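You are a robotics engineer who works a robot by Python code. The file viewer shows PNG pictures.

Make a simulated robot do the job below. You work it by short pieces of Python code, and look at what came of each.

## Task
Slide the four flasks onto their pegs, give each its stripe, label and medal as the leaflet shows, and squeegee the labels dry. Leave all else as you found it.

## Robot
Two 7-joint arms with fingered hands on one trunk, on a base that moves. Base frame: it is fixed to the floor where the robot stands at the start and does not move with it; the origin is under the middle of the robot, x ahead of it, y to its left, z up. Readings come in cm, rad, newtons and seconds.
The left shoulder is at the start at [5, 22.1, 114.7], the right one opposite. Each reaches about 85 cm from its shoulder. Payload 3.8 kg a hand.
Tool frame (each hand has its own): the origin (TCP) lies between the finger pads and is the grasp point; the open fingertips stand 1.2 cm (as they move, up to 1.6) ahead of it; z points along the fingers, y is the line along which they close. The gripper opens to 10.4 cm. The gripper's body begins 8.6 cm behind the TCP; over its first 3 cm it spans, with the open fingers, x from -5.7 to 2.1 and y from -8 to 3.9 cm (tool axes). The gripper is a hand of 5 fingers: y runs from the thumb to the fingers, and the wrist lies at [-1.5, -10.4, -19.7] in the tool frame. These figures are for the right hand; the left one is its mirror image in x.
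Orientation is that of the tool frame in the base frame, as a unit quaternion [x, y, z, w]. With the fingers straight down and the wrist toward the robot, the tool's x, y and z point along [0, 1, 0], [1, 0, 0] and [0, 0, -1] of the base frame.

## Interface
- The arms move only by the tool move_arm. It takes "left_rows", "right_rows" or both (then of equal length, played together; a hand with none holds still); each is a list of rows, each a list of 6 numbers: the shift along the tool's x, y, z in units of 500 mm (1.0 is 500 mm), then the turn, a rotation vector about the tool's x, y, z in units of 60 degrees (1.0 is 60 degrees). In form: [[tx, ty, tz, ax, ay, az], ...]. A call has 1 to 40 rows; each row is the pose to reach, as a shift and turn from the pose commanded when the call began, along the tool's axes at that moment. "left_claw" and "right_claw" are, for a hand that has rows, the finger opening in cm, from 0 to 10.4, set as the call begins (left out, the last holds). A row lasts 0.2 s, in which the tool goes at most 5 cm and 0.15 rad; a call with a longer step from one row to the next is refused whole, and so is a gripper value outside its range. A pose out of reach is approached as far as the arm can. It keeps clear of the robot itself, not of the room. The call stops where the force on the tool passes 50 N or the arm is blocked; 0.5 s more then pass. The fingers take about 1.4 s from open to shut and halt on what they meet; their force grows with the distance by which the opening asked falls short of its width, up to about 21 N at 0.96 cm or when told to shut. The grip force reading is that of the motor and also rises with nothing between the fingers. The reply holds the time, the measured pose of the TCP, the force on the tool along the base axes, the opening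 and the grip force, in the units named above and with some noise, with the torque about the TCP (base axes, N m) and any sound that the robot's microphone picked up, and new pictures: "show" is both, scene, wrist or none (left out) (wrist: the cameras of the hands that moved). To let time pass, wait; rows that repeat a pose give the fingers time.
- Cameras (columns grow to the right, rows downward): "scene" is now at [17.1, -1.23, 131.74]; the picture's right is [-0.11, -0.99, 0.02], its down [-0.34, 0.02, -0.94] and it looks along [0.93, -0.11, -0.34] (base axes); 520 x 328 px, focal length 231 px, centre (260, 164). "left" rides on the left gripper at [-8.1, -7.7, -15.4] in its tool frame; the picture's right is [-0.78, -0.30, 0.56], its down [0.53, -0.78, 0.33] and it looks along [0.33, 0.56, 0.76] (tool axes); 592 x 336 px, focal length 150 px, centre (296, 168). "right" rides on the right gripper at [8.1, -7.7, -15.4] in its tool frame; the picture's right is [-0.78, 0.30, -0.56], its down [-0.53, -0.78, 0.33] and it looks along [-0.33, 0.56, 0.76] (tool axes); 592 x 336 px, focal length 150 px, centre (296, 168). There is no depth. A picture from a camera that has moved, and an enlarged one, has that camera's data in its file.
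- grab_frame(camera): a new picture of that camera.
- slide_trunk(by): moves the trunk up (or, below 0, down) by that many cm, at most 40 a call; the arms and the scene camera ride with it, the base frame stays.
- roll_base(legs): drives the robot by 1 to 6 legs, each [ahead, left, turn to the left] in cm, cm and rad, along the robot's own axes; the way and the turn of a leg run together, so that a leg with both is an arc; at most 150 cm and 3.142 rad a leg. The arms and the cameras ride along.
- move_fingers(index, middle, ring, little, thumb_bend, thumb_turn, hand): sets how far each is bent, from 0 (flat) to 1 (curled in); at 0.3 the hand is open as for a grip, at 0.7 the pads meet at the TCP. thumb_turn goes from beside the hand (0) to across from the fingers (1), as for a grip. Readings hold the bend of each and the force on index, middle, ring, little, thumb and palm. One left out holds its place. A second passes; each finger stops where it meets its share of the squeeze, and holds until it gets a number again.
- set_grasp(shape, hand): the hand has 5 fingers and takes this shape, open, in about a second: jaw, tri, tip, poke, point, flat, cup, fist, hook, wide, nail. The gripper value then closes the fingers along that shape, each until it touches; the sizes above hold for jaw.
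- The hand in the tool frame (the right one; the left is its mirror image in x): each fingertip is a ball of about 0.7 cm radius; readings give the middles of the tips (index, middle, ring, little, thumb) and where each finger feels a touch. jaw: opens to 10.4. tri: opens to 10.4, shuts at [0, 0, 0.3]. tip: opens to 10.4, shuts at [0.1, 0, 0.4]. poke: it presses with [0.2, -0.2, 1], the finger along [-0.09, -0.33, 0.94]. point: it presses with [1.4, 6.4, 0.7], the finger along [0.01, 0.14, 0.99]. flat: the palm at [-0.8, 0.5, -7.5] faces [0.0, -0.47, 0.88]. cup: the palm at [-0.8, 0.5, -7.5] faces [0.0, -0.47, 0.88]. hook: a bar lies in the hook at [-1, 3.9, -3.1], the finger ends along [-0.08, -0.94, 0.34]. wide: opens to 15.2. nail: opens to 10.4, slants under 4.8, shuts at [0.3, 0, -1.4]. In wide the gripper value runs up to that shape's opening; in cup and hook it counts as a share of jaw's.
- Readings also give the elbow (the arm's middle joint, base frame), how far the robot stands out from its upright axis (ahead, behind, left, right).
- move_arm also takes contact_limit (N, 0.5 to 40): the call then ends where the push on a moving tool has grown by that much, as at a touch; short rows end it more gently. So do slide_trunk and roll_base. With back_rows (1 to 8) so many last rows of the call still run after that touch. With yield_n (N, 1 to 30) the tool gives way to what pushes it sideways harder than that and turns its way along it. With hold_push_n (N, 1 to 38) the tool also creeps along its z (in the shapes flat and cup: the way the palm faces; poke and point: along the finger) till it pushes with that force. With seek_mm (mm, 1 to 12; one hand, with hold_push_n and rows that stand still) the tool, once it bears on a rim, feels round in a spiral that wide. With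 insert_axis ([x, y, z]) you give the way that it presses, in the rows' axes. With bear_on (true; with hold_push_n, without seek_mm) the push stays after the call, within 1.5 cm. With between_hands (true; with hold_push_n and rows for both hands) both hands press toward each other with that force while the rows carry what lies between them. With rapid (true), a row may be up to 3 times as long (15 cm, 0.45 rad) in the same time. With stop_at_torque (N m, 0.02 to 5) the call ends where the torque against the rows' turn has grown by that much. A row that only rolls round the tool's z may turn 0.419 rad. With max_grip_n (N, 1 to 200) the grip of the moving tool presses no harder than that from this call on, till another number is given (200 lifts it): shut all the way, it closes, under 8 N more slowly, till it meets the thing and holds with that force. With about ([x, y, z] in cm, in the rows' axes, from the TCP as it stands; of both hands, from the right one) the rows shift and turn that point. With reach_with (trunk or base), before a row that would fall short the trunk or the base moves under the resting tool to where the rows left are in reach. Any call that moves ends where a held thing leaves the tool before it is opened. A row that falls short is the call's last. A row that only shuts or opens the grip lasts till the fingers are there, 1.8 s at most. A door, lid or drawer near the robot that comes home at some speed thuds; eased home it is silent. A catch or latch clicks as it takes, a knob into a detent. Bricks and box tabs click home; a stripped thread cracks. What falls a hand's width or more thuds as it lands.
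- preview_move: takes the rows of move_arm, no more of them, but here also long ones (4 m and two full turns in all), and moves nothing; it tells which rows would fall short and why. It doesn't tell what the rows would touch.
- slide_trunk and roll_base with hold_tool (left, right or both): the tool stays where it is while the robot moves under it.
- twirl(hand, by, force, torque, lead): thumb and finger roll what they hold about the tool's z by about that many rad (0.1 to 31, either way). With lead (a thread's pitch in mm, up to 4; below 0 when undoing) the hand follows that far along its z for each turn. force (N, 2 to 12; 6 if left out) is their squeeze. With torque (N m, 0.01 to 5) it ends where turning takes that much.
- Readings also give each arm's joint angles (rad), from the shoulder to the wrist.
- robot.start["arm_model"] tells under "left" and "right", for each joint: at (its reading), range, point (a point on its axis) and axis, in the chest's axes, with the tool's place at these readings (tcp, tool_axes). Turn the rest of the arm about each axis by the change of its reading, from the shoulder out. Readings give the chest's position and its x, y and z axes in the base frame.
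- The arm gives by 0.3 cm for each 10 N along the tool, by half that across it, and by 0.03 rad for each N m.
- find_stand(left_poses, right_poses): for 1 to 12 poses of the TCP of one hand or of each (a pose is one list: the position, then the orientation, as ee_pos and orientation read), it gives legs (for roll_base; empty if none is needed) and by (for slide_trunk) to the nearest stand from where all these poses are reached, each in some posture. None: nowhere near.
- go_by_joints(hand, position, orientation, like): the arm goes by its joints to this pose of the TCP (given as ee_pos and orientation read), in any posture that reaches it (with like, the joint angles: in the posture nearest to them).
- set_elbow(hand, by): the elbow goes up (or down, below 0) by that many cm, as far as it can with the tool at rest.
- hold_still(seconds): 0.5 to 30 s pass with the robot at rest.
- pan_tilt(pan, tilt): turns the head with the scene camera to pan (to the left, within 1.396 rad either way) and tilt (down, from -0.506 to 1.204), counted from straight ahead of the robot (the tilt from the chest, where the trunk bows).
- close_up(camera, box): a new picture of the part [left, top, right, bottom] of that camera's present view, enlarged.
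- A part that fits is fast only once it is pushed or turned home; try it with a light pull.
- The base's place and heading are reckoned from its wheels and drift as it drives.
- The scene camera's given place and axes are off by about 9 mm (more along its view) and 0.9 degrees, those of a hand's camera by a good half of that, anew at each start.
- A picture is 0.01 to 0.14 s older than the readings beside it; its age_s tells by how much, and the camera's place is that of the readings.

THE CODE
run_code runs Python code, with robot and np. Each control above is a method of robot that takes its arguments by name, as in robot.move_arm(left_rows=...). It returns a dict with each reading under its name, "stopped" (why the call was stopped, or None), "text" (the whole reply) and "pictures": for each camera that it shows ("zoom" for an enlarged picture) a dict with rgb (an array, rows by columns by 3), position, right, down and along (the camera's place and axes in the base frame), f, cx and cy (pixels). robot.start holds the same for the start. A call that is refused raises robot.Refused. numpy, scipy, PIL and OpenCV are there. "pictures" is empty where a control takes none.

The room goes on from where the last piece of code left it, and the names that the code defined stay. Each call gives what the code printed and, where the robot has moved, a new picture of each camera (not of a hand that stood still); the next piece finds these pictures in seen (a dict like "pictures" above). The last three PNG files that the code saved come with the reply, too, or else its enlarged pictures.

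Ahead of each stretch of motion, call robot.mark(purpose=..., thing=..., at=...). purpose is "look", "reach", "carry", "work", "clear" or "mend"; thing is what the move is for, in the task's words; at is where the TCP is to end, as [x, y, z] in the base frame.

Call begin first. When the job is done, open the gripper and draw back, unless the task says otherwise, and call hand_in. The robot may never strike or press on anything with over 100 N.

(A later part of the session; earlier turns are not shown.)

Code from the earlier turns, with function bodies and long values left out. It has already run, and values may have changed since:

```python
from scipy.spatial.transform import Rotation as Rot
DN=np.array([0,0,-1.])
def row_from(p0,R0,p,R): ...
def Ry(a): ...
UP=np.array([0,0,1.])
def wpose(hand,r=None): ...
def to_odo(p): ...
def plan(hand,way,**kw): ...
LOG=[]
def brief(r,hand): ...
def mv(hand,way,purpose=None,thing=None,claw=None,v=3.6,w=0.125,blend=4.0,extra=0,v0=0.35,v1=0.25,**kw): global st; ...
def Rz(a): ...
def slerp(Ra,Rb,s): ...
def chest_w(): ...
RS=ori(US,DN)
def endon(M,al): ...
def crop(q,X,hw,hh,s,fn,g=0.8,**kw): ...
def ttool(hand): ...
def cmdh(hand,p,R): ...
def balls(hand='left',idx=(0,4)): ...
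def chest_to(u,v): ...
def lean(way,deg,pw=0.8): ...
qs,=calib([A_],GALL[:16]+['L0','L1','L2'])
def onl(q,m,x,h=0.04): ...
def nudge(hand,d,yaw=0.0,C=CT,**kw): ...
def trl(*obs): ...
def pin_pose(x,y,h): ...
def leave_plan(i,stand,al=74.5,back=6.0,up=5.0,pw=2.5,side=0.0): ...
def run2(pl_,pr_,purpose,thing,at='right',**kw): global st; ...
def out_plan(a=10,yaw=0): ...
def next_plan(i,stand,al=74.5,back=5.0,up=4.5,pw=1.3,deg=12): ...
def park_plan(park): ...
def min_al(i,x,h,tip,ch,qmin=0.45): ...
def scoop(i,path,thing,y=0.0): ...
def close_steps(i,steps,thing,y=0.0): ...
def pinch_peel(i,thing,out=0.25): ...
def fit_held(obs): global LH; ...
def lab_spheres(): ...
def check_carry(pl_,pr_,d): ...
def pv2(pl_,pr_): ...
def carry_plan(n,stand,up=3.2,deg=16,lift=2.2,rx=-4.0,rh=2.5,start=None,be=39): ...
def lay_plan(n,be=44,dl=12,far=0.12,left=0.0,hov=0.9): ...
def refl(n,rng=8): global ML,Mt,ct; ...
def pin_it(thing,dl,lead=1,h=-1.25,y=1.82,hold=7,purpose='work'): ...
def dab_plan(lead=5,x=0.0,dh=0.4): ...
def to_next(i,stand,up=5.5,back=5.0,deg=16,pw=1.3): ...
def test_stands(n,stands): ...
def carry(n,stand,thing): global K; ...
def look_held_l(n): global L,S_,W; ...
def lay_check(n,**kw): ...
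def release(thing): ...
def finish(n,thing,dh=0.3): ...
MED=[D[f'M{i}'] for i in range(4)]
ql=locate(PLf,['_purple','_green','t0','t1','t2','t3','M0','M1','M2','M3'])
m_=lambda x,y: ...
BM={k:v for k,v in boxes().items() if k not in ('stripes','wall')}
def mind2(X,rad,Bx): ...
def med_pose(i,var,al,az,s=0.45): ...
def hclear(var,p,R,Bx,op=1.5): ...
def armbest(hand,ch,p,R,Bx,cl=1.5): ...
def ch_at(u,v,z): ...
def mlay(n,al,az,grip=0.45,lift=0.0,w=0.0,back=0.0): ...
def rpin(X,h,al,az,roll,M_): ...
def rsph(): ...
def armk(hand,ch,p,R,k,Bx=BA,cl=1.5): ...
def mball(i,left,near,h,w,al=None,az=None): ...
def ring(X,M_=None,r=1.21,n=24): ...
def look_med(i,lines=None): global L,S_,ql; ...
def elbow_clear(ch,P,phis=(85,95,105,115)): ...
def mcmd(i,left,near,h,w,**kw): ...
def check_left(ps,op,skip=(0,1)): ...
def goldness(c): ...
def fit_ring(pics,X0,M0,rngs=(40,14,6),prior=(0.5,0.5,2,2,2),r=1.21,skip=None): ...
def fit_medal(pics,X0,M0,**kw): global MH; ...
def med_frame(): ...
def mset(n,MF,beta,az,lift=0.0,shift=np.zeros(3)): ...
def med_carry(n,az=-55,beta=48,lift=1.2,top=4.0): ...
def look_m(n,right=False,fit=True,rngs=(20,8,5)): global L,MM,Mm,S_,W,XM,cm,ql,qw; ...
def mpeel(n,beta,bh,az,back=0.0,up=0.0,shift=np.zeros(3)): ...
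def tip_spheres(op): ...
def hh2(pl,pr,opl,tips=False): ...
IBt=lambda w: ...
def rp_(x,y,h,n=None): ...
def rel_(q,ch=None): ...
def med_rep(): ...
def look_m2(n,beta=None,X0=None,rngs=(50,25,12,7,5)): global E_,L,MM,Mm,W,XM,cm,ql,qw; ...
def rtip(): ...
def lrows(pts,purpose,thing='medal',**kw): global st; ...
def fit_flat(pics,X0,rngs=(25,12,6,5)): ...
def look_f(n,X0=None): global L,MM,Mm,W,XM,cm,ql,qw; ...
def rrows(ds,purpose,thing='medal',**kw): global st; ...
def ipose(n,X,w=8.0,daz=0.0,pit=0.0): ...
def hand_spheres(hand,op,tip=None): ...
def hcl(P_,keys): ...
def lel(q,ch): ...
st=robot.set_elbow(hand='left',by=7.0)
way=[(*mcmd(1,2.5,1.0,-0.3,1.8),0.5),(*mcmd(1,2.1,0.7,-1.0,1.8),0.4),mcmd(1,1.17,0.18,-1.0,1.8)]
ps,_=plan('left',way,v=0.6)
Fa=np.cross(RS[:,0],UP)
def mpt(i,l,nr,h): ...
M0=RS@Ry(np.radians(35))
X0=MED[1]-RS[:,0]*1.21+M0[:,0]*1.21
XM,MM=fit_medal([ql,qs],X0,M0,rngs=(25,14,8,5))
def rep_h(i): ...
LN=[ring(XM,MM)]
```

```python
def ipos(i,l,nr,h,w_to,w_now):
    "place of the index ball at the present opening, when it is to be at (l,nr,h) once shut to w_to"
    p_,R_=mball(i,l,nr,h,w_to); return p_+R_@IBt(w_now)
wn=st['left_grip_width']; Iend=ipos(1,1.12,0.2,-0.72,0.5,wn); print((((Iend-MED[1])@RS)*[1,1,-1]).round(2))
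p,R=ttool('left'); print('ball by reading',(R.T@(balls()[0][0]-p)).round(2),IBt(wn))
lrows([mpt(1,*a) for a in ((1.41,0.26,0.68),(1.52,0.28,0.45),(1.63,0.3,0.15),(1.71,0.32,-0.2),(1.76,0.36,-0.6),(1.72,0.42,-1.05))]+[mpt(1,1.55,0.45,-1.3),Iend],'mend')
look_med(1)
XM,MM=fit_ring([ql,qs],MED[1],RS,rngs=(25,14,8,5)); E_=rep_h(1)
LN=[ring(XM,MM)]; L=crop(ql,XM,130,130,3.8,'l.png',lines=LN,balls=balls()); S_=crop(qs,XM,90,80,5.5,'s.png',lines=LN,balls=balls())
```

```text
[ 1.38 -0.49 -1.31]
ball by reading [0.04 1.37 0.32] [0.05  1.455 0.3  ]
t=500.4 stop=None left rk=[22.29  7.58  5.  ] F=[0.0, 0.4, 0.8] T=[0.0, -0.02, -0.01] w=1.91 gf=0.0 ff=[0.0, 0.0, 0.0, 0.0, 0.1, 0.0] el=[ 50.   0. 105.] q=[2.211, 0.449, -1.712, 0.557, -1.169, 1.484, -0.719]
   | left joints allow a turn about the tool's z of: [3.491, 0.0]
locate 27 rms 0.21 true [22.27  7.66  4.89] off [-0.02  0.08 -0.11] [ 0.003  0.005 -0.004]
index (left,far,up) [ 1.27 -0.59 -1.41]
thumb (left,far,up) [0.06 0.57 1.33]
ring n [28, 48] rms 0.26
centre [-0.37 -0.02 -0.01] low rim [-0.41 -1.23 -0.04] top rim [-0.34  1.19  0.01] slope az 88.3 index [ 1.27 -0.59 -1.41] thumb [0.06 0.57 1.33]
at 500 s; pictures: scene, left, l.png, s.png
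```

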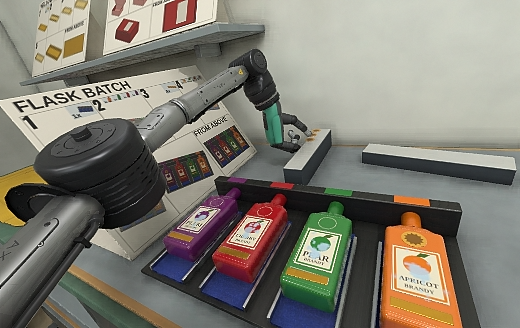

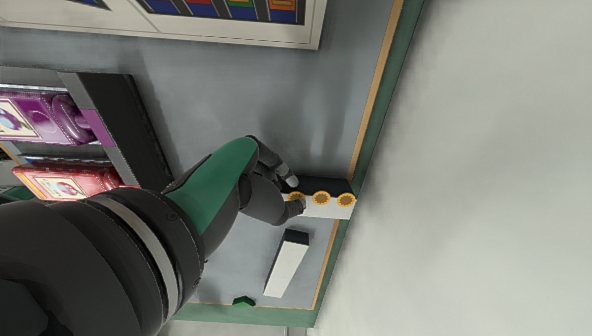

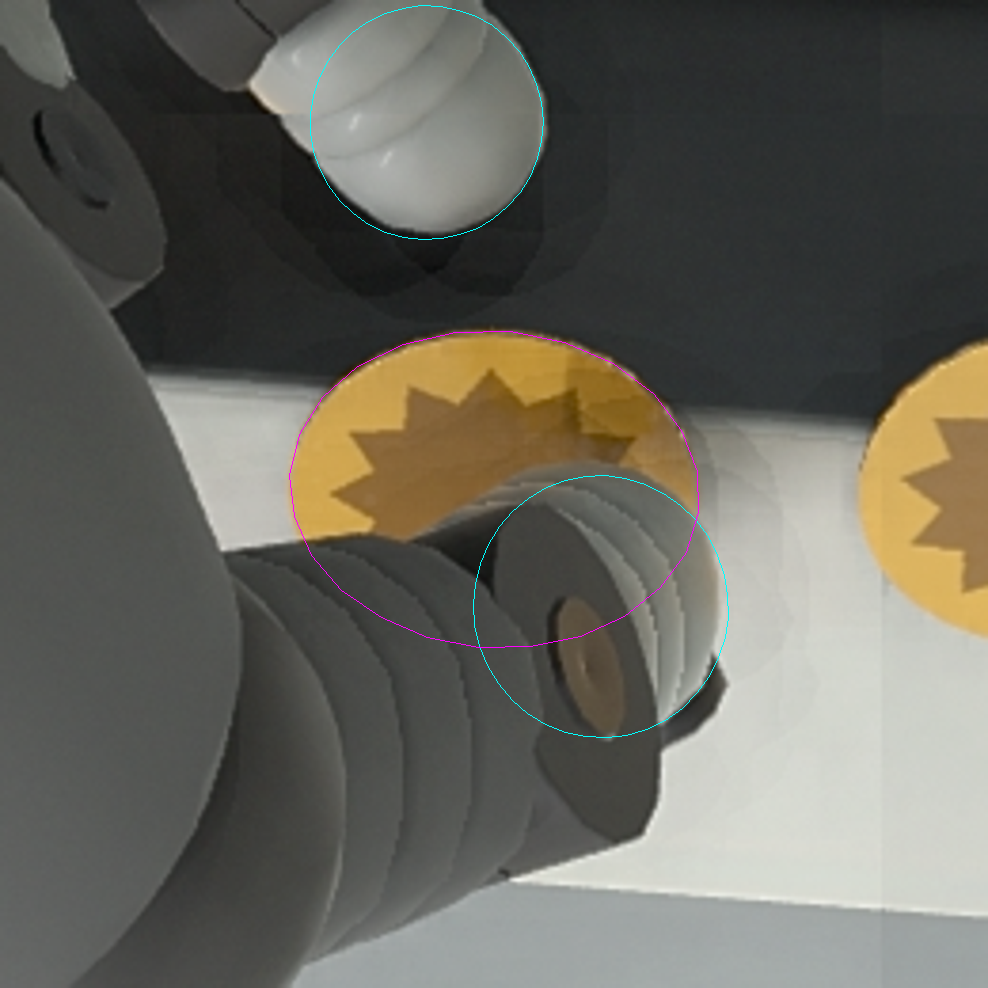

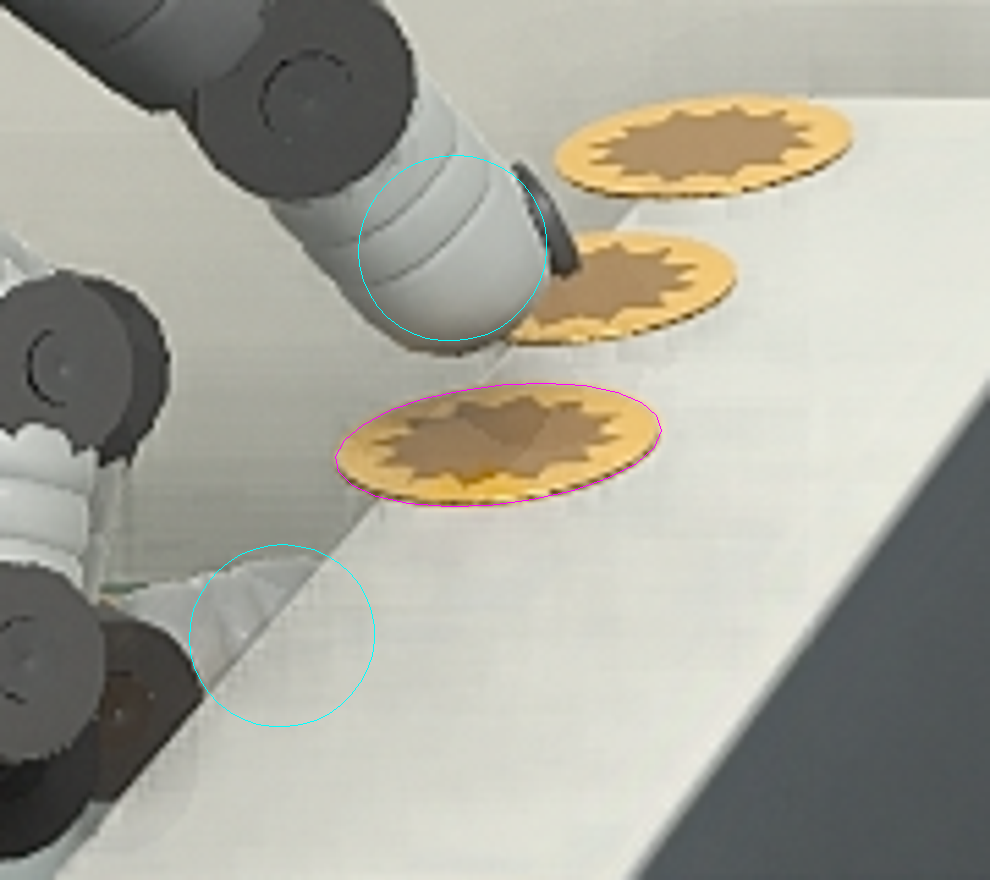

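```python
def trows(pts,purpose,thing='medal',**kw):
    d=balls()[0][0]-balls()[1][0]; lrows([X+d for X in pts],purpose,thing,**kw)
p,R=ttool('left'); S=hand_spheres('left',1.9); X=p+mpt(1,-0.05,-0.2,0.8)-balls()[1][0]+S[:,:3]@R.T; print(mind2(X[2:12],S[2:12,3],{k:BM[k] for k in ('holder',)}),mind2(X,S[:,3],{k:BM[k] for k in ('table','rackwall')}))
trows([mpt(1,0.03,-0.45,1.12),mpt(1,-0.02,-0.32,0.93),mpt(1,-0.03,-0.3,0.86)],'mend')
def look_h(i,X0=None,M0=None):
    global XM,MM,E_,L,S_
    look_med(i)
    XM,MM=fit_ring([ql,qs],XM if X0 is None else X0,RS if M0 is None else M0,rngs=(25,14,8,5)); E_=rep_h(i); print('tilt',np.degrees(np.arccos(-MM[2,2])).round(1))
    LN=[ring(XM,MM)]; L=crop(ql,XM,130,130,3.8,'l.png',lines=LN,balls=balls()); S_=crop(qs,XM,90,80,5.5,'s.png',lines=LN,balls=balls())
look_h(1)
```

```text
(0.3, 'holder', 7) (1.8, 'table', 1)
t=501.3 stop=None left rk=[21.87  7.65  4.53] F=[-0.4, -0.1, -1.5] T=[-0.02, 0.01, 0.0] w=1.91 gf=0.1 ff=[0.0, 0.0, 0.0, 0.1, 0.1, 0.0] el=[ 50.   1. 105.] q=[2.21, 0.478, -1.714, 0.613, -1.173, 1.468, -0.698]
   | left joints allow a turn about the tool's z of: [3.665, 0.0]
locate 25 rms 0.21 true [22.04  7.68  4.39] off [ 0.17  0.03 -0.14] [ 0.001  0.001 -0.003]
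index (left,far,up) [ 1.28 -0.82 -1.91]
thumb (left,far,up) [0.08 0.33 0.84]
ring n [27, 46] rms 0.34
centre [-0.37 -0.01 -0.03] low rim [-0.22 -1.21 -0.05] top rim [-0.53  1.19 -0.  ] slope az 97.2 index [ 1.28 -0.82 -1.91] thumb [0.08 0.33 0.84]
tilt 1.2
at 501 s; pictures: scene, left, l.png, s.png
```

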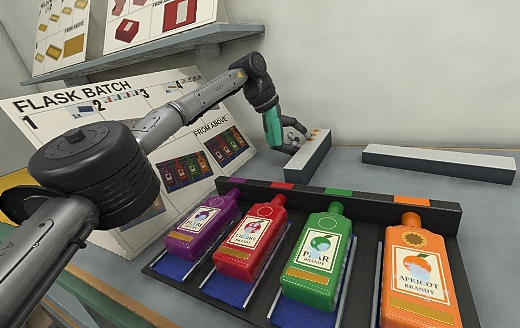

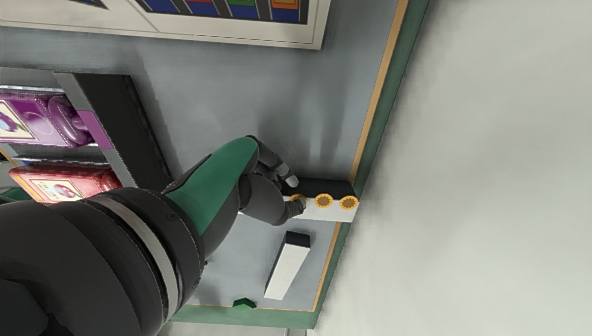

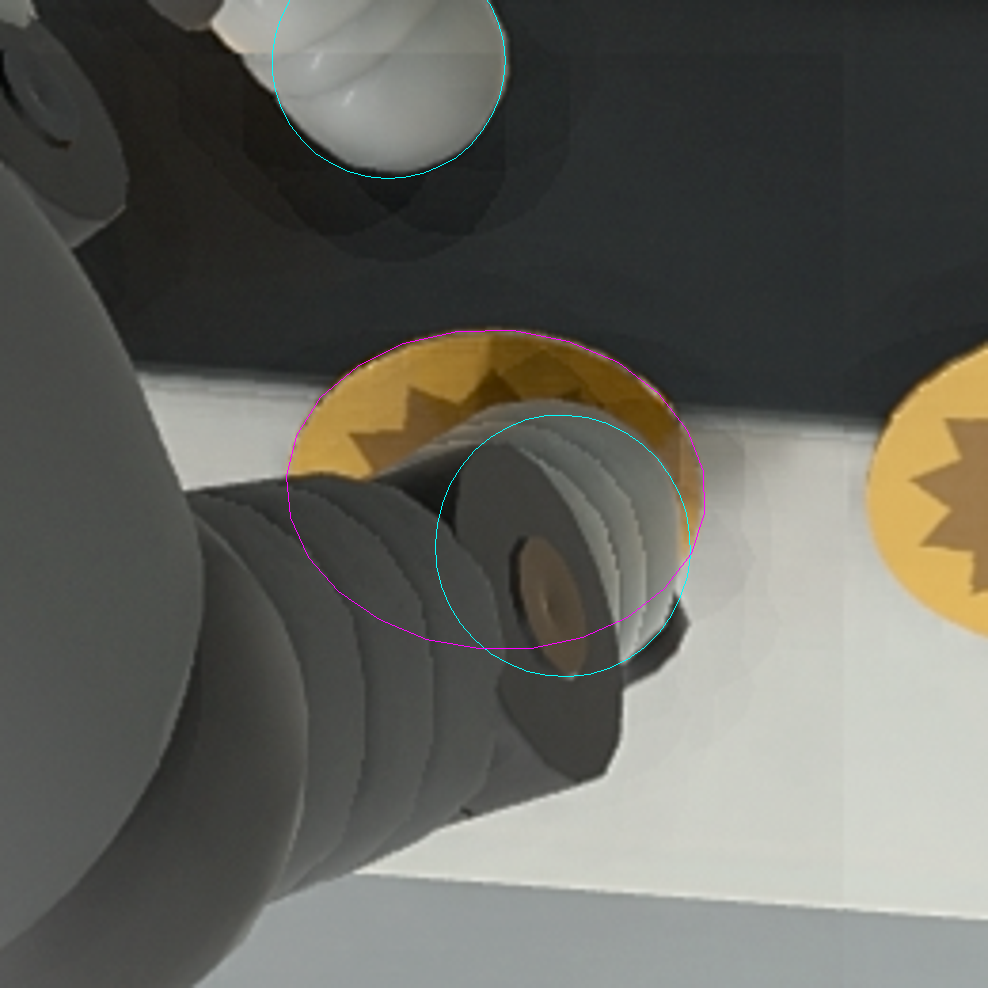

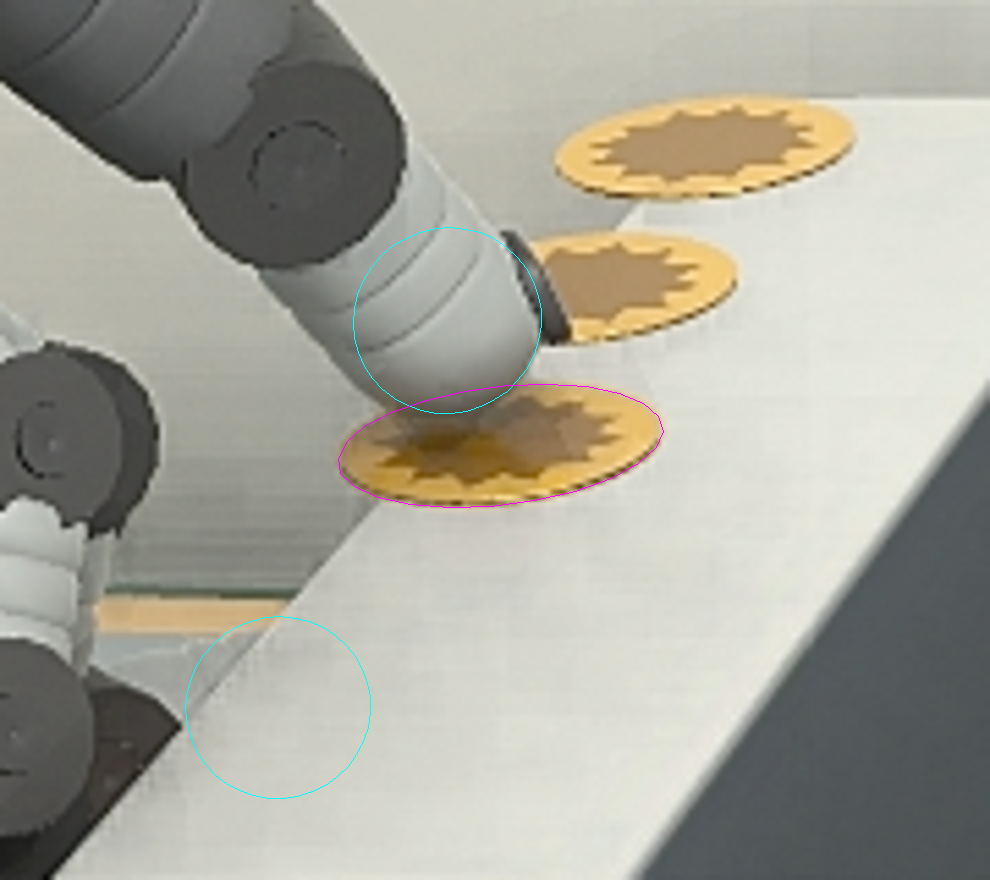

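```python
trows([mpt(1,l,-0.3,h) for l,h in ((-0.06,0.84),(-0.1,0.78),(-0.08,0.73),(0.03,0.72),(0.16,0.71),(0.28,0.70),(0.35,0.69))],'mend')
look_h(1,XM+RS[:,0]*0.2)
```

```text
t=502.9 stop=None left rk=[22.05  7.87  4.64] F=[-0.2, 0.0, -0.3] T=[-0.01, 0.01, -0.04] w=1.91 gf=0.0 ff=[0.0, 0.1, 0.1, 0.0, 0.0, 0.0] el=[ 50.   1. 105.] q=[2.208, 0.48, -1.712, 0.609, -1.173, 1.47, -0.702]
   | left joints allow a turn about the tool's z of: [3.491, 0.0]
locate 25 rms 0.21 true [22.02  7.86  4.39] off [-0.03 -0.02 -0.25] [ 0.002  0.001 -0.   ]
index (left,far,up) [ 1.45 -0.84 -1.91]
thumb (left,far,up) [0.25 0.32 0.83]
ring n [25, 46] rms 0.33
centre [-0.38 -0.02 -0.02] low rim [-0.11 -1.2  -0.05] top rim [-0.65  1.16 -0.  ] slope az 102.7 index [ 1.45 -0.84 -1.91] thumb [0.25 0.32 0.83]
tilt 1.1
at 503 s; pictures: scene, l.png, s.png
```

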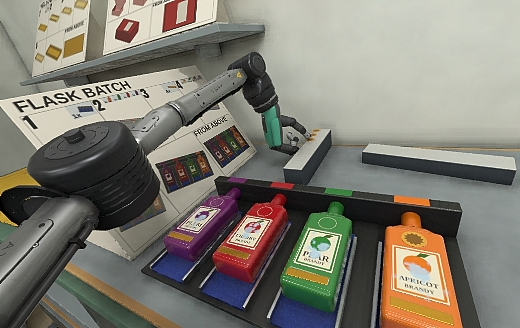

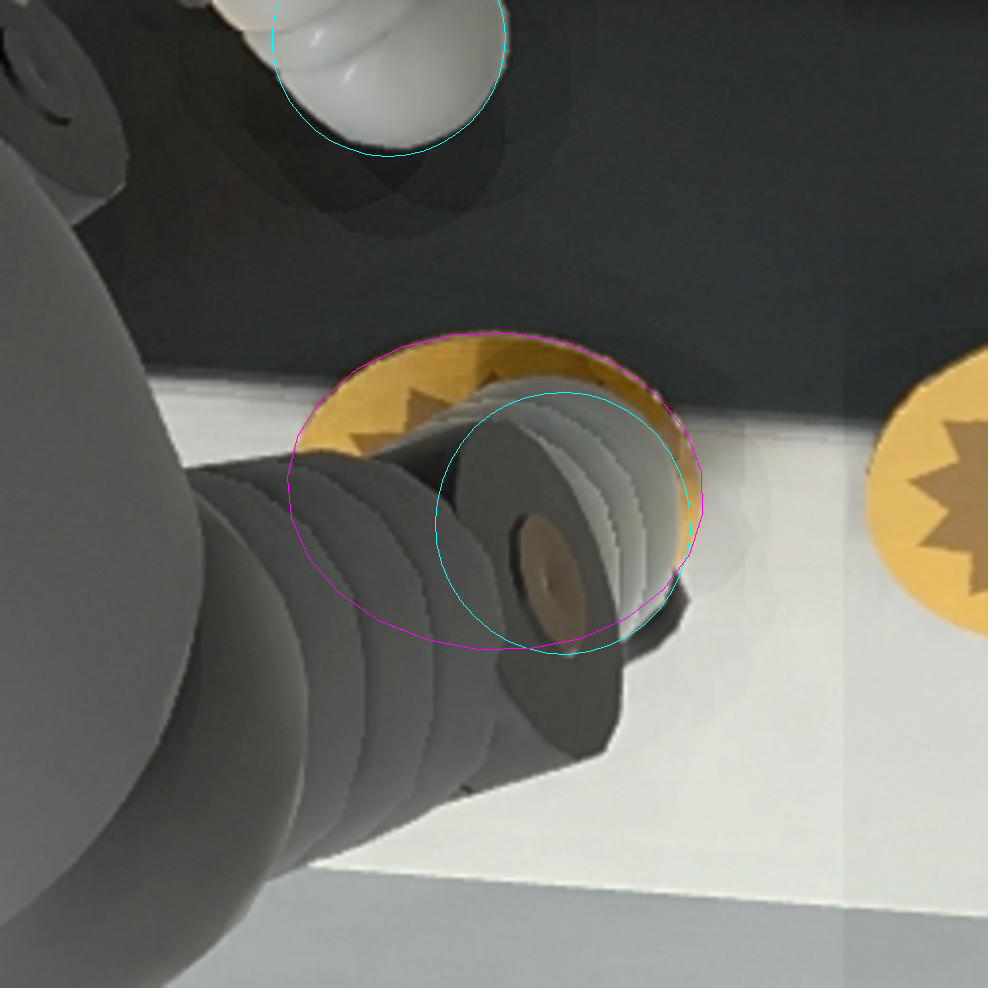

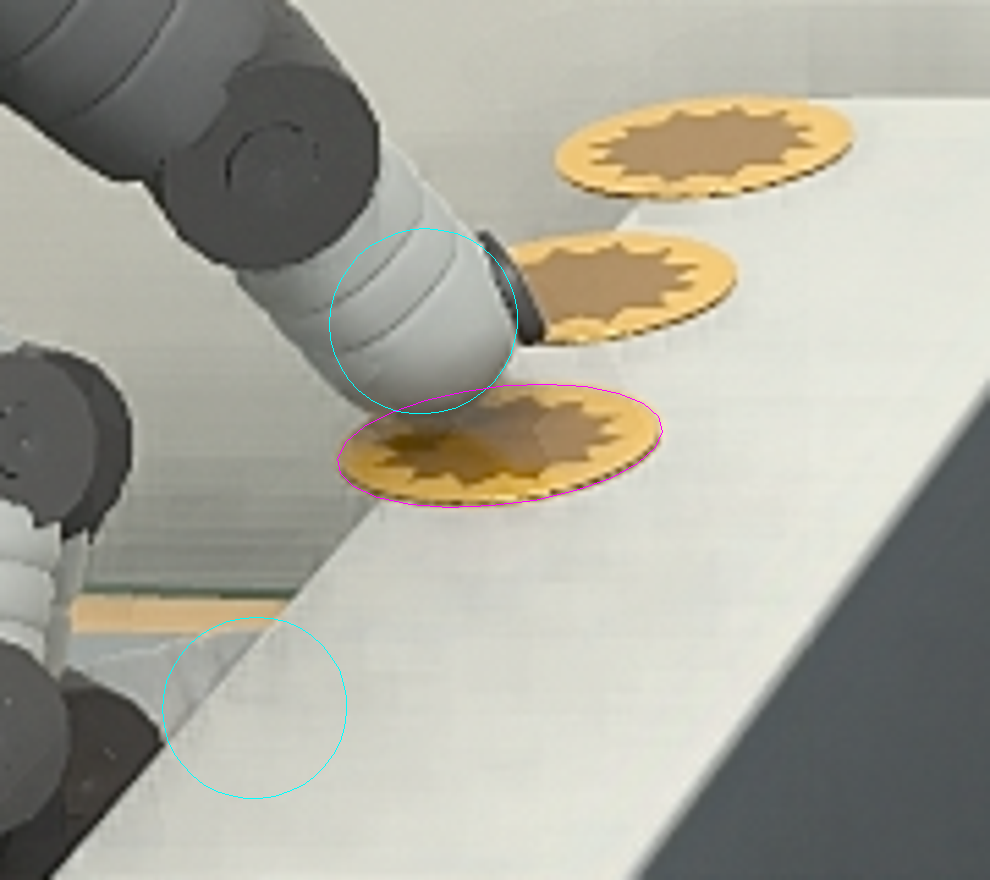

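```python
trows([mpt(1,l,-0.3,h) for l,h in ((0.08,0.83),(-0.08,0.8),(-0.13,0.73),(-0.13,0.68))],'mend')
look_h(1)
```

```text
t=504.1 stop=None left rk=[22.06  7.43  4.29] F=[0.0, 0.3, 0.8] T=[-0.01, 0.02, -0.01] w=1.92 gf=0.1 ff=[0.1, 0.1, 0.0, 0.0, 0.5, 0.0] el=[ 50.   1. 105.] q=[2.206, 0.482, -1.712, 0.623, -1.175, 1.463, -0.691]
   | left_touch: [-, -, -, -, [-0.04, -1.13, 0.56]]
   | left joints allow a turn about the tool's z of: [3.665, -0.175]
locate 26 rms 0.27 true [22.02  7.49  4.22] off [-0.04  0.07 -0.07] [0.002 0.002 0.   ]
index (left,far,up) [ 1.09 -0.84 -2.08]
thumb (left,far,up) [-0.11  0.32  0.67]
ring n [26, 46] rms 0.54
centre [-0.57 -0.01 -0.03] low rim [ 0.46 -0.64 -0.04] top rim [-1.6   0.63 -0.01] slope az 148.3 index [ 1.09 -0.84 -2.08] thumb [-0.11  0.32  0.67]
tilt 0.8
at 504 s; pictures: scene, left, l.png, s.png
```

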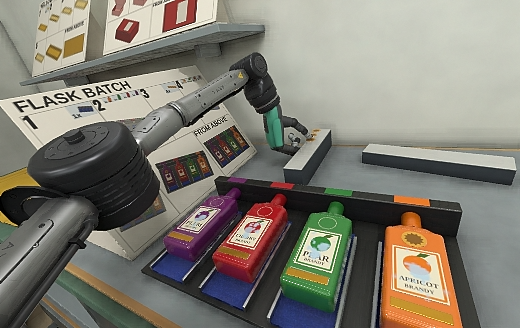

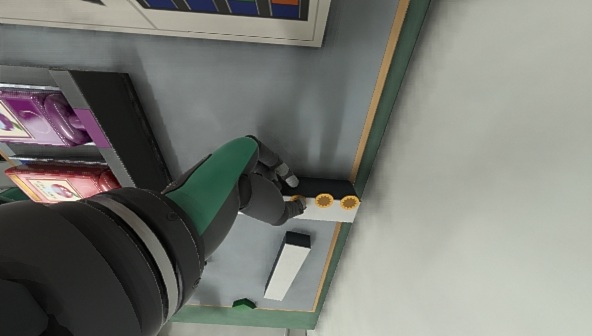

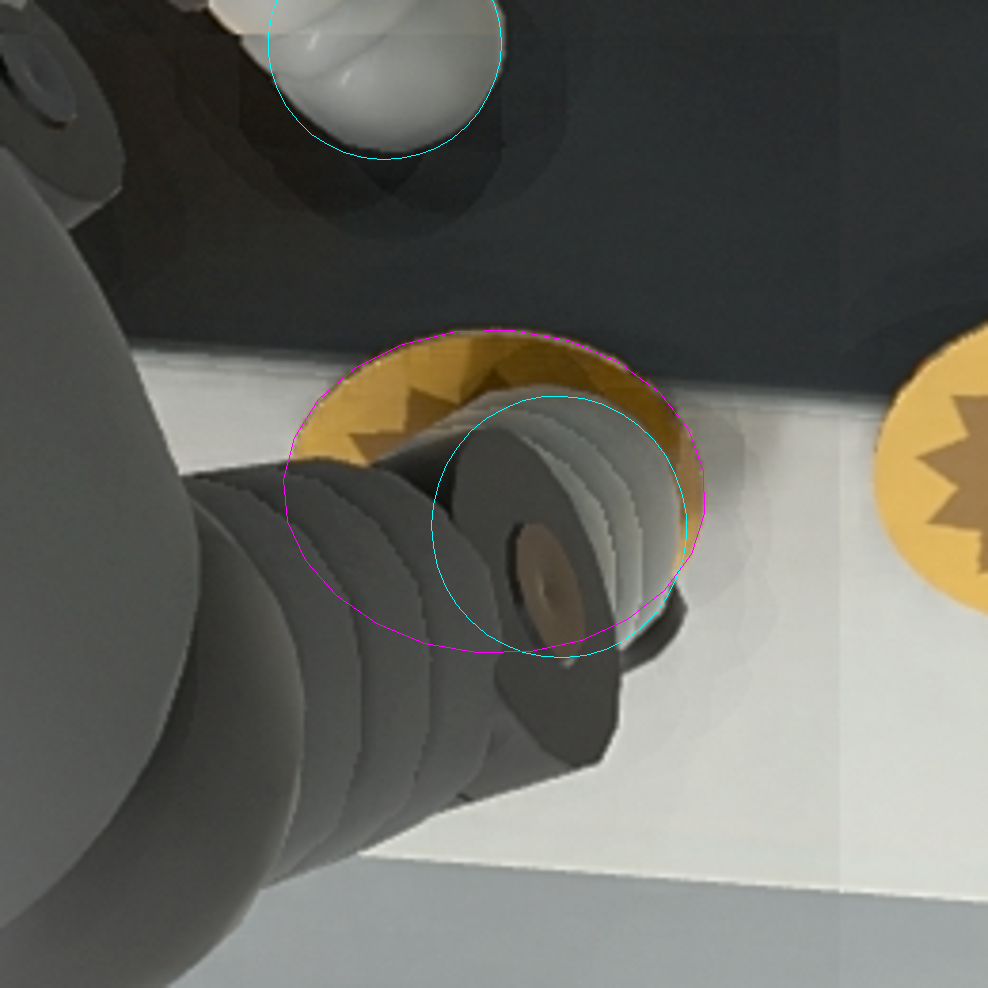

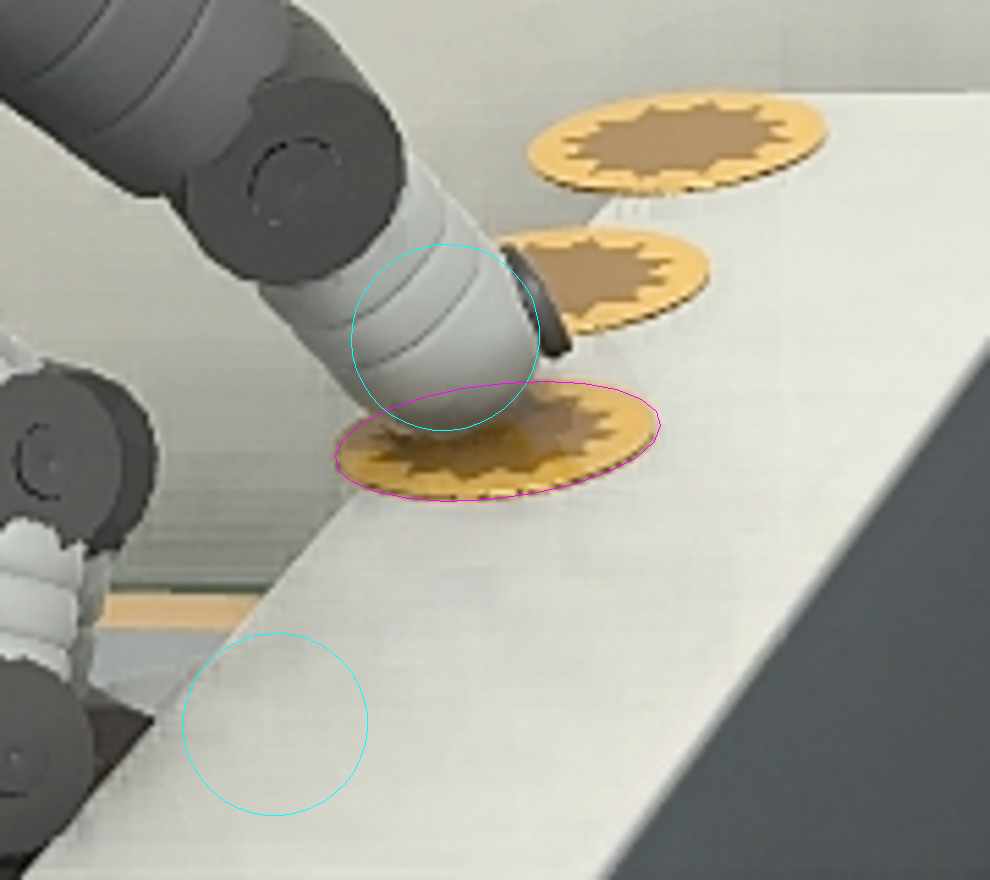

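```python
T0=balls()[1][0]
trows([T0+RS[:,0]*l+UP*h for l,h in ((0.12,-0.01),(0.27,-0.03),(0.42,-0.06),(0.55,-0.1),(0.62,-0.13))],'mend')
look_h(1,XM+RS[:,0]*0.4)
```

```text
t=506.1 stop=None left rk=[21.85  7.94  4.26] F=[0.4, -0.9, 2.4] T=[-0.06, -0.05, -0.02] w=1.79 gf=0.1 ff=[0.0, 0.0, 0.0, 0.0, 2.5, 0.1] el=[ 49.   1. 105.] q=[2.203, 0.49, -1.71, 0.621, -1.175, 1.463, -0.703]
   | left_touch: [-, -, -, -, [0.04, -1.17, 0.7]]
   | left joints allow a turn about the tool's z of: [3.491, 0.0]
locate 24 rms 0.19 true [21.97  8.07  4.08] off [ 0.13  0.13 -0.18] [ 0.002  0.001 -0.001]
index (left,far,up) [ 1.67 -0.89 -2.22]
thumb (left,far,up) [0.54 0.22 0.53]
ring n [11, 48] rms 0.53
centre [-0.7   0.08 -0.03] low rim [ 0.43 -0.34 -0.08] top rim [-1.83  0.51  0.02] slope az 159.4 index [ 1.67 -0.89 -2.22] thumb [0.54 0.22 0.53]
tilt 2.2
at 506 s; pictures: scene, left, l.png, s.png
```

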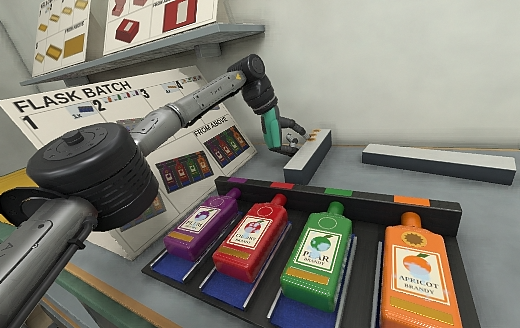

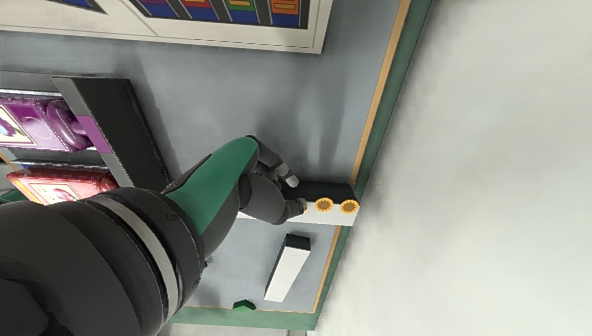

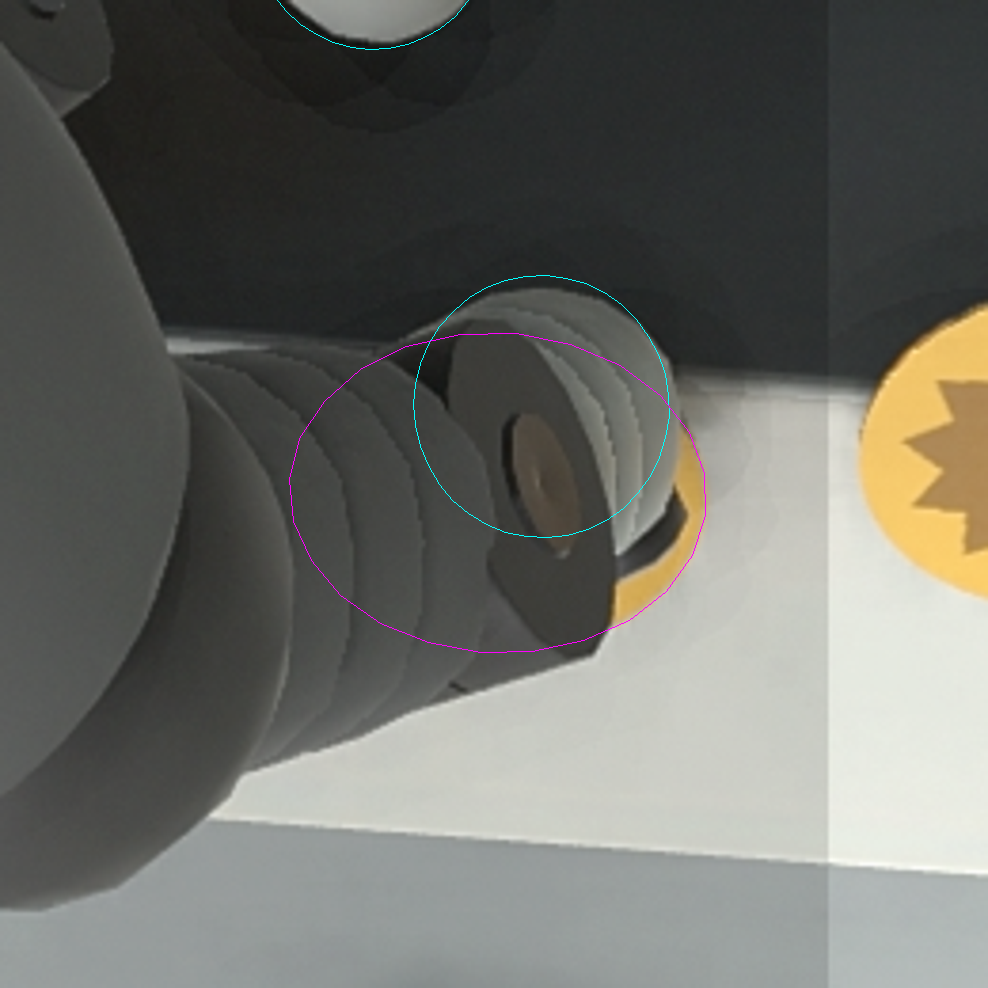

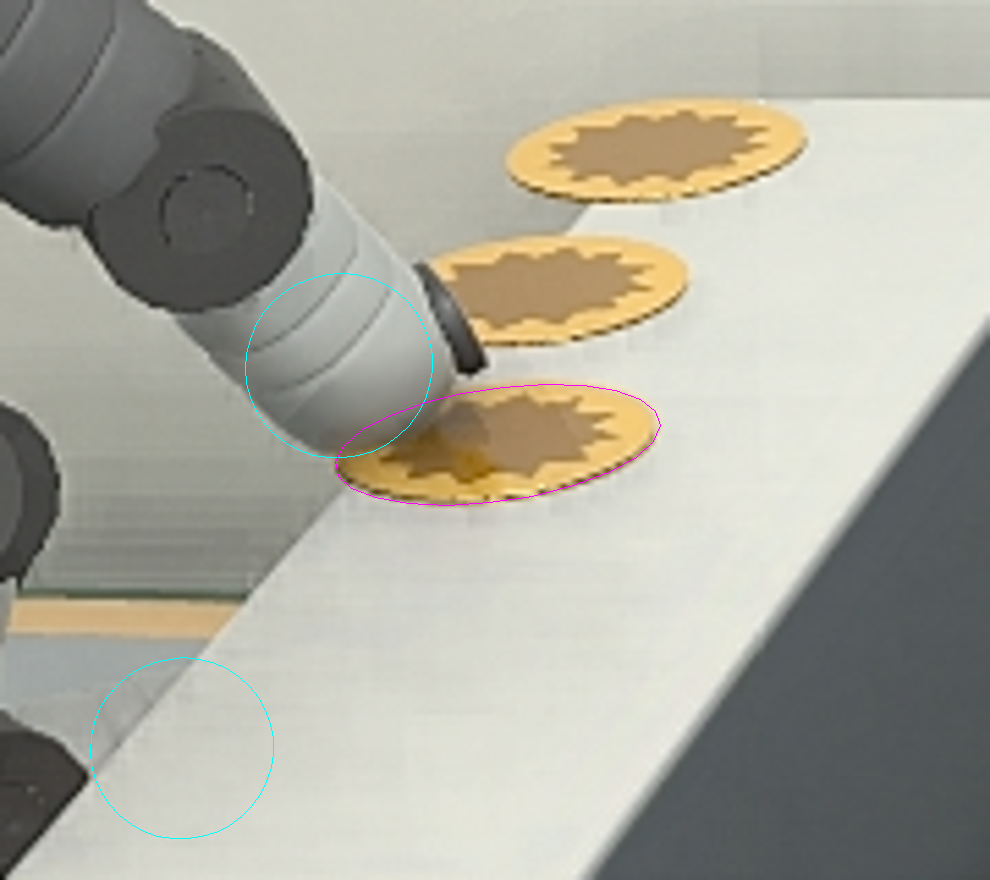

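```python
p,R=ttool('left'); R_now=R.copy(); ch=chest_w()
BH={k:BM[k] for k in ('holder','table','wall','shelf','leaflet','rackwall')}
for j in (2,3): BH['M%d'%j]=(RS,MED[j],np.array([1.21,1.21,0.05]))
TBt=lambda w:np.array([-0.03,-(w/2+0.62),0.3])
out=[]
for w in (1.8,2.6,3.4,4.2):
  S=hand_spheres('left',w); keep=[k for k in range(len(S)) if k!=14]
  for al in (25,31,38,45):
    for az in (30,43,55):
      for roll in (-70,-55,-40,-25,25,40,55,70):
        R_=endon(Rz(np.radians(az))@RS,al)@Rz(np.radians(roll)); c=9
        for l in (-2.45,-1.4):
            p_=mpt(1,l,0,0.68)-R_@TBt(w); X=p_+S[:,:3]@R_.T; e=mind2(X[keep],S[keep,3],BH); 
            if e[0]<c: c=e[0]; ee=e
        if c>=0.3: out.append((round(np.degrees(np.linalg.norm(Rot.from_matrix(R_@R_now.T).as_rotvec()))),w,al,az,roll,ee,(R_[:,1]@RS).round(2)))
out.sort(key=lambda a:a[0]); print(S[14],len(out))
for o in out[:25]:
    R_=endon(Rz(np.radians(o[3]))@RS,o[2])@Rz(np.radians(o[4])); print(o,armk('left',ch,mpt(1,-2.4,0,0.68)-R_@TBt(o[1]),R_,1,Bx=BM)[:2])
```

```text
[-0.1  -2.78  0.3   0.8 ] 29
(35, 4.2, 38, 30, 25, (0.4, 'holder', 0), array([0.69, 0.09, 0.71])) (0.7, 100)
(37, 4.2, 45, 30, 25, (0.8, 'holder', 0), array([0.77, 0.05, 0.64])) (0.55, 100)
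(40, 4.2, 31, 43, 40, (0.5, 'holder', 9), array([0.73, 0.2 , 0.66])) (0.73, 95)
(40, 4.2, 38, 43, 40, (0.6, 'holder', 9), array([0.78, 0.15, 0.6 ])) (0.76, 90)
(42, 3.4, 45, 43, 40, (0.4, 'holder', 9), array([0.83, 0.1 , 0.54])) (0.69, 100)
(42, 4.2, 45, 43, 40, (0.7, 'holder', 9), array([0.83, 0.1 , 0.54])) (0.69, 100)
(49, 3.4, 38, 55, 55, (0.3, 'holder', 9), array([0.87, 0.18, 0.45])) (0.76, 95)
(49, 4.2, 38, 30, 40, (0.5, 'holder', 0), array([0.73, 0.32, 0.6 ])) (0.78, 90)
(49, 4.2, 38, 55, 55, (0.6, 'holder', 9), array([0.87, 0.18, 0.45])) (0.76, 95)
(50, 3.4, 45, 55, 55, (0.4, 'holder', 9), array([0.9 , 0.14, 0.41])) (0.7, 100)
(50, 4.2, 31, 55, 55, (0.5, 'holder', 9), array([0.84, 0.23, 0.49])) (0.69, 100)
(50, 4.2, 45, 55, 55, (0.7, 'holder', 9), array([0.9 , 0.14, 0.41])) (0.7, 100)
(51, 4.2, 25, 55, 55, (0.3, 'table', 11), array([0.81, 0.27, 0.52])) (0.58, 105)
(51, 4.2, 45, 30, 40, (0.9, 'holder', 0), array([0.79, 0.29, 0.54])) (0.73, 95)
(55, 3.4, 38, 43, 55, (0.4, 'holder', 0), array([0.82, 0.36, 0.45])) (0.73, 95)
(55, 4.2, 25, 43, 55, (0.3, 'table', 11), array([0.74, 0.43, 0.52])) (0.65, 100)
(55, 4.2, 31, 43, 55, (0.8, 'holder', 0), array([0.77, 0.4 , 0.49])) (0.67, 100)
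(55, 4.2, 38, 43, 55, (1.0, 'holder', 6), array([0.82, 0.36, 0.45])) (0.74, 95)
(57, 3.4, 45, 43, 55, (0.6, 'M2', 0), array([0.86, 0.32, 0.41])) (0.76, 90)
(57, 4.2, 45, 43, 55, (1.1, 'M2', 0), array([0.86, 0.32, 0.41])) (0.77, 90)
(63, 4.2, 38, 30, 55, (0.4, 'holder', 0), array([0.72, 0.53, 0.45])) (0.79, 90)
(64, 4.2, 31, 55, 70, (0.6, 'M2', 0), array([0.87, 0.39, 0.29])) (0.59, 105)
(64, 4.2, 38, 55, 70, (0.7, 'M2', 0), array([0.89, 0.37, 0.27])) (0.7, 100)
(64, 4.2, 45, 55, 70, (0.7, 'M2', 0), array([0.91, 0.34, 0.24])) (0.76, 95)
(65, 4.2, 25, 55, 70, (0.6, 'holder', 22), array([0.85, 0.42, 0.31])) (0.57, 105)
at 506 s; pictures: none, as the robot has not moved
```

```python
RPU=endon(Rz(np.radians(43))@RS,38)@Rz(np.radians(40)); WP=4.2
p,R=ttool('left'); Pe=mpt(1,-2.55,-0.05,1.0)-RPU@TBt(WP)
I_s=p+UP*0.7+R@IBt(WP); I_e=Pe+RPU@IBt(WP)
ps=[(p+UP*0.45,R)]
for s in (0.03,0.15,0.32,0.5,0.68,0.85,0.96,1.0):
    R_=slerp(R,RPU,s); ps.append((I_s+(I_e-I_s)*s+UP*0.5*np.sin(np.pi*s)-R_@IBt(WP),R_))
S=hand_spheres('left',WP); BH['M1']=(RS,XM,np.array([1.21,1.21,0.05]))
for a,b in ps: X=a+S[:,:3]@b.T; print(mind2(X,S[:,3],BH),(((a+b@TBt(WP)-MED[1])@RS)*[1,1,-1]).round(2))
psc=[cmdh('left',a,b) for a,b in ps]; o,a,e=check_left(psc,WP)
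def go_ps(psc,purpose,thing='medal',hand='left',**kw):
    global st
    p0,R0_=wpose(hand); robot.mark(purpose=purpose,thing=thing,at=[float(x) for x in to_odo(psc[-1][0]).round(1)])
    st=robot.move_arm(**{hand+'_rows':[[float(x) for x in row_from(p0,R0_,a,b)] for a,b in psc]},**kw); LOG.append(st); brief(st,hand)
if a>2.5 and e<0.1:
    go_ps(psc,'mend',left_claw=WP); look_h(1)
```

```text
(0.5, 'holder', 12) [0.18 0.58 1.74]
(0.7, 'holder', 12) [0.07 0.58 2.04]
(0.6, 'holder', 12) [-0.33  0.54  2.2 ]
(0.5, 'holder', 12) [-0.87  0.47  2.32]
(0.4, 'holder', 12) [-1.4   0.37  2.24]
(0.4, 'holder', 12) [-1.87  0.26  1.95]
(0.5, 'holder', 12) [-2.26  0.15  1.5 ]
(0.4, 'holder', 14) [-2.48  0.08  1.14]
(0.3, 'holder', 14) [-2.55  0.05  1.  ]
hand (0.3, 'holder', 10, 5) [ 4.4  0.9 -4.2] arm (4.3, 'leaflet', 2) margins [0.67 0.88 0.72 0.58 1.34 0.54 2.11] err 0.0 end q [ 2.3   0.62 -1.84  1.08 -1.52  1.17 -0.89]
t=508.2 stop=None left rk=[22.77  6.4   4.5 ] F=[-0.4, -0.8, 0.5] T=[0.02, 0.04, -0.03] w=4.35 gf=0.0 ff=[0.0, 0.1, 0.1, 0.1, 0.0, 0.0] el=[ 47.   5. 107.] q=[2.29, 0.62, -1.855, 1.07, -1.515, 1.154, -0.888]
   | left joints allow a turn about the tool's z of: [2.793, -0.524]
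locate 26 rms 0.35 true [22.93  6.52  4.59] off [0.16 0.12 0.09] [ 0.001  0.002 -0.001]
index (left,far,up) [ 1.66  0.93 -2.11]
thumb (left,far,up) [-2.77  0.08  1.29]
ring n [48, 48] rms 0.25
centre [-0.69  0.07  0.01] low rim [-1.2  -1.03 -0.01] top rim [-0.19  1.16  0.04] slope az 65.2 index [ 1.66  0.93 -2.11] thumb [-2.77  0.08  1.29]
tilt 1.3
at 508 s; pictures: scene, left, l.png, s.png
```

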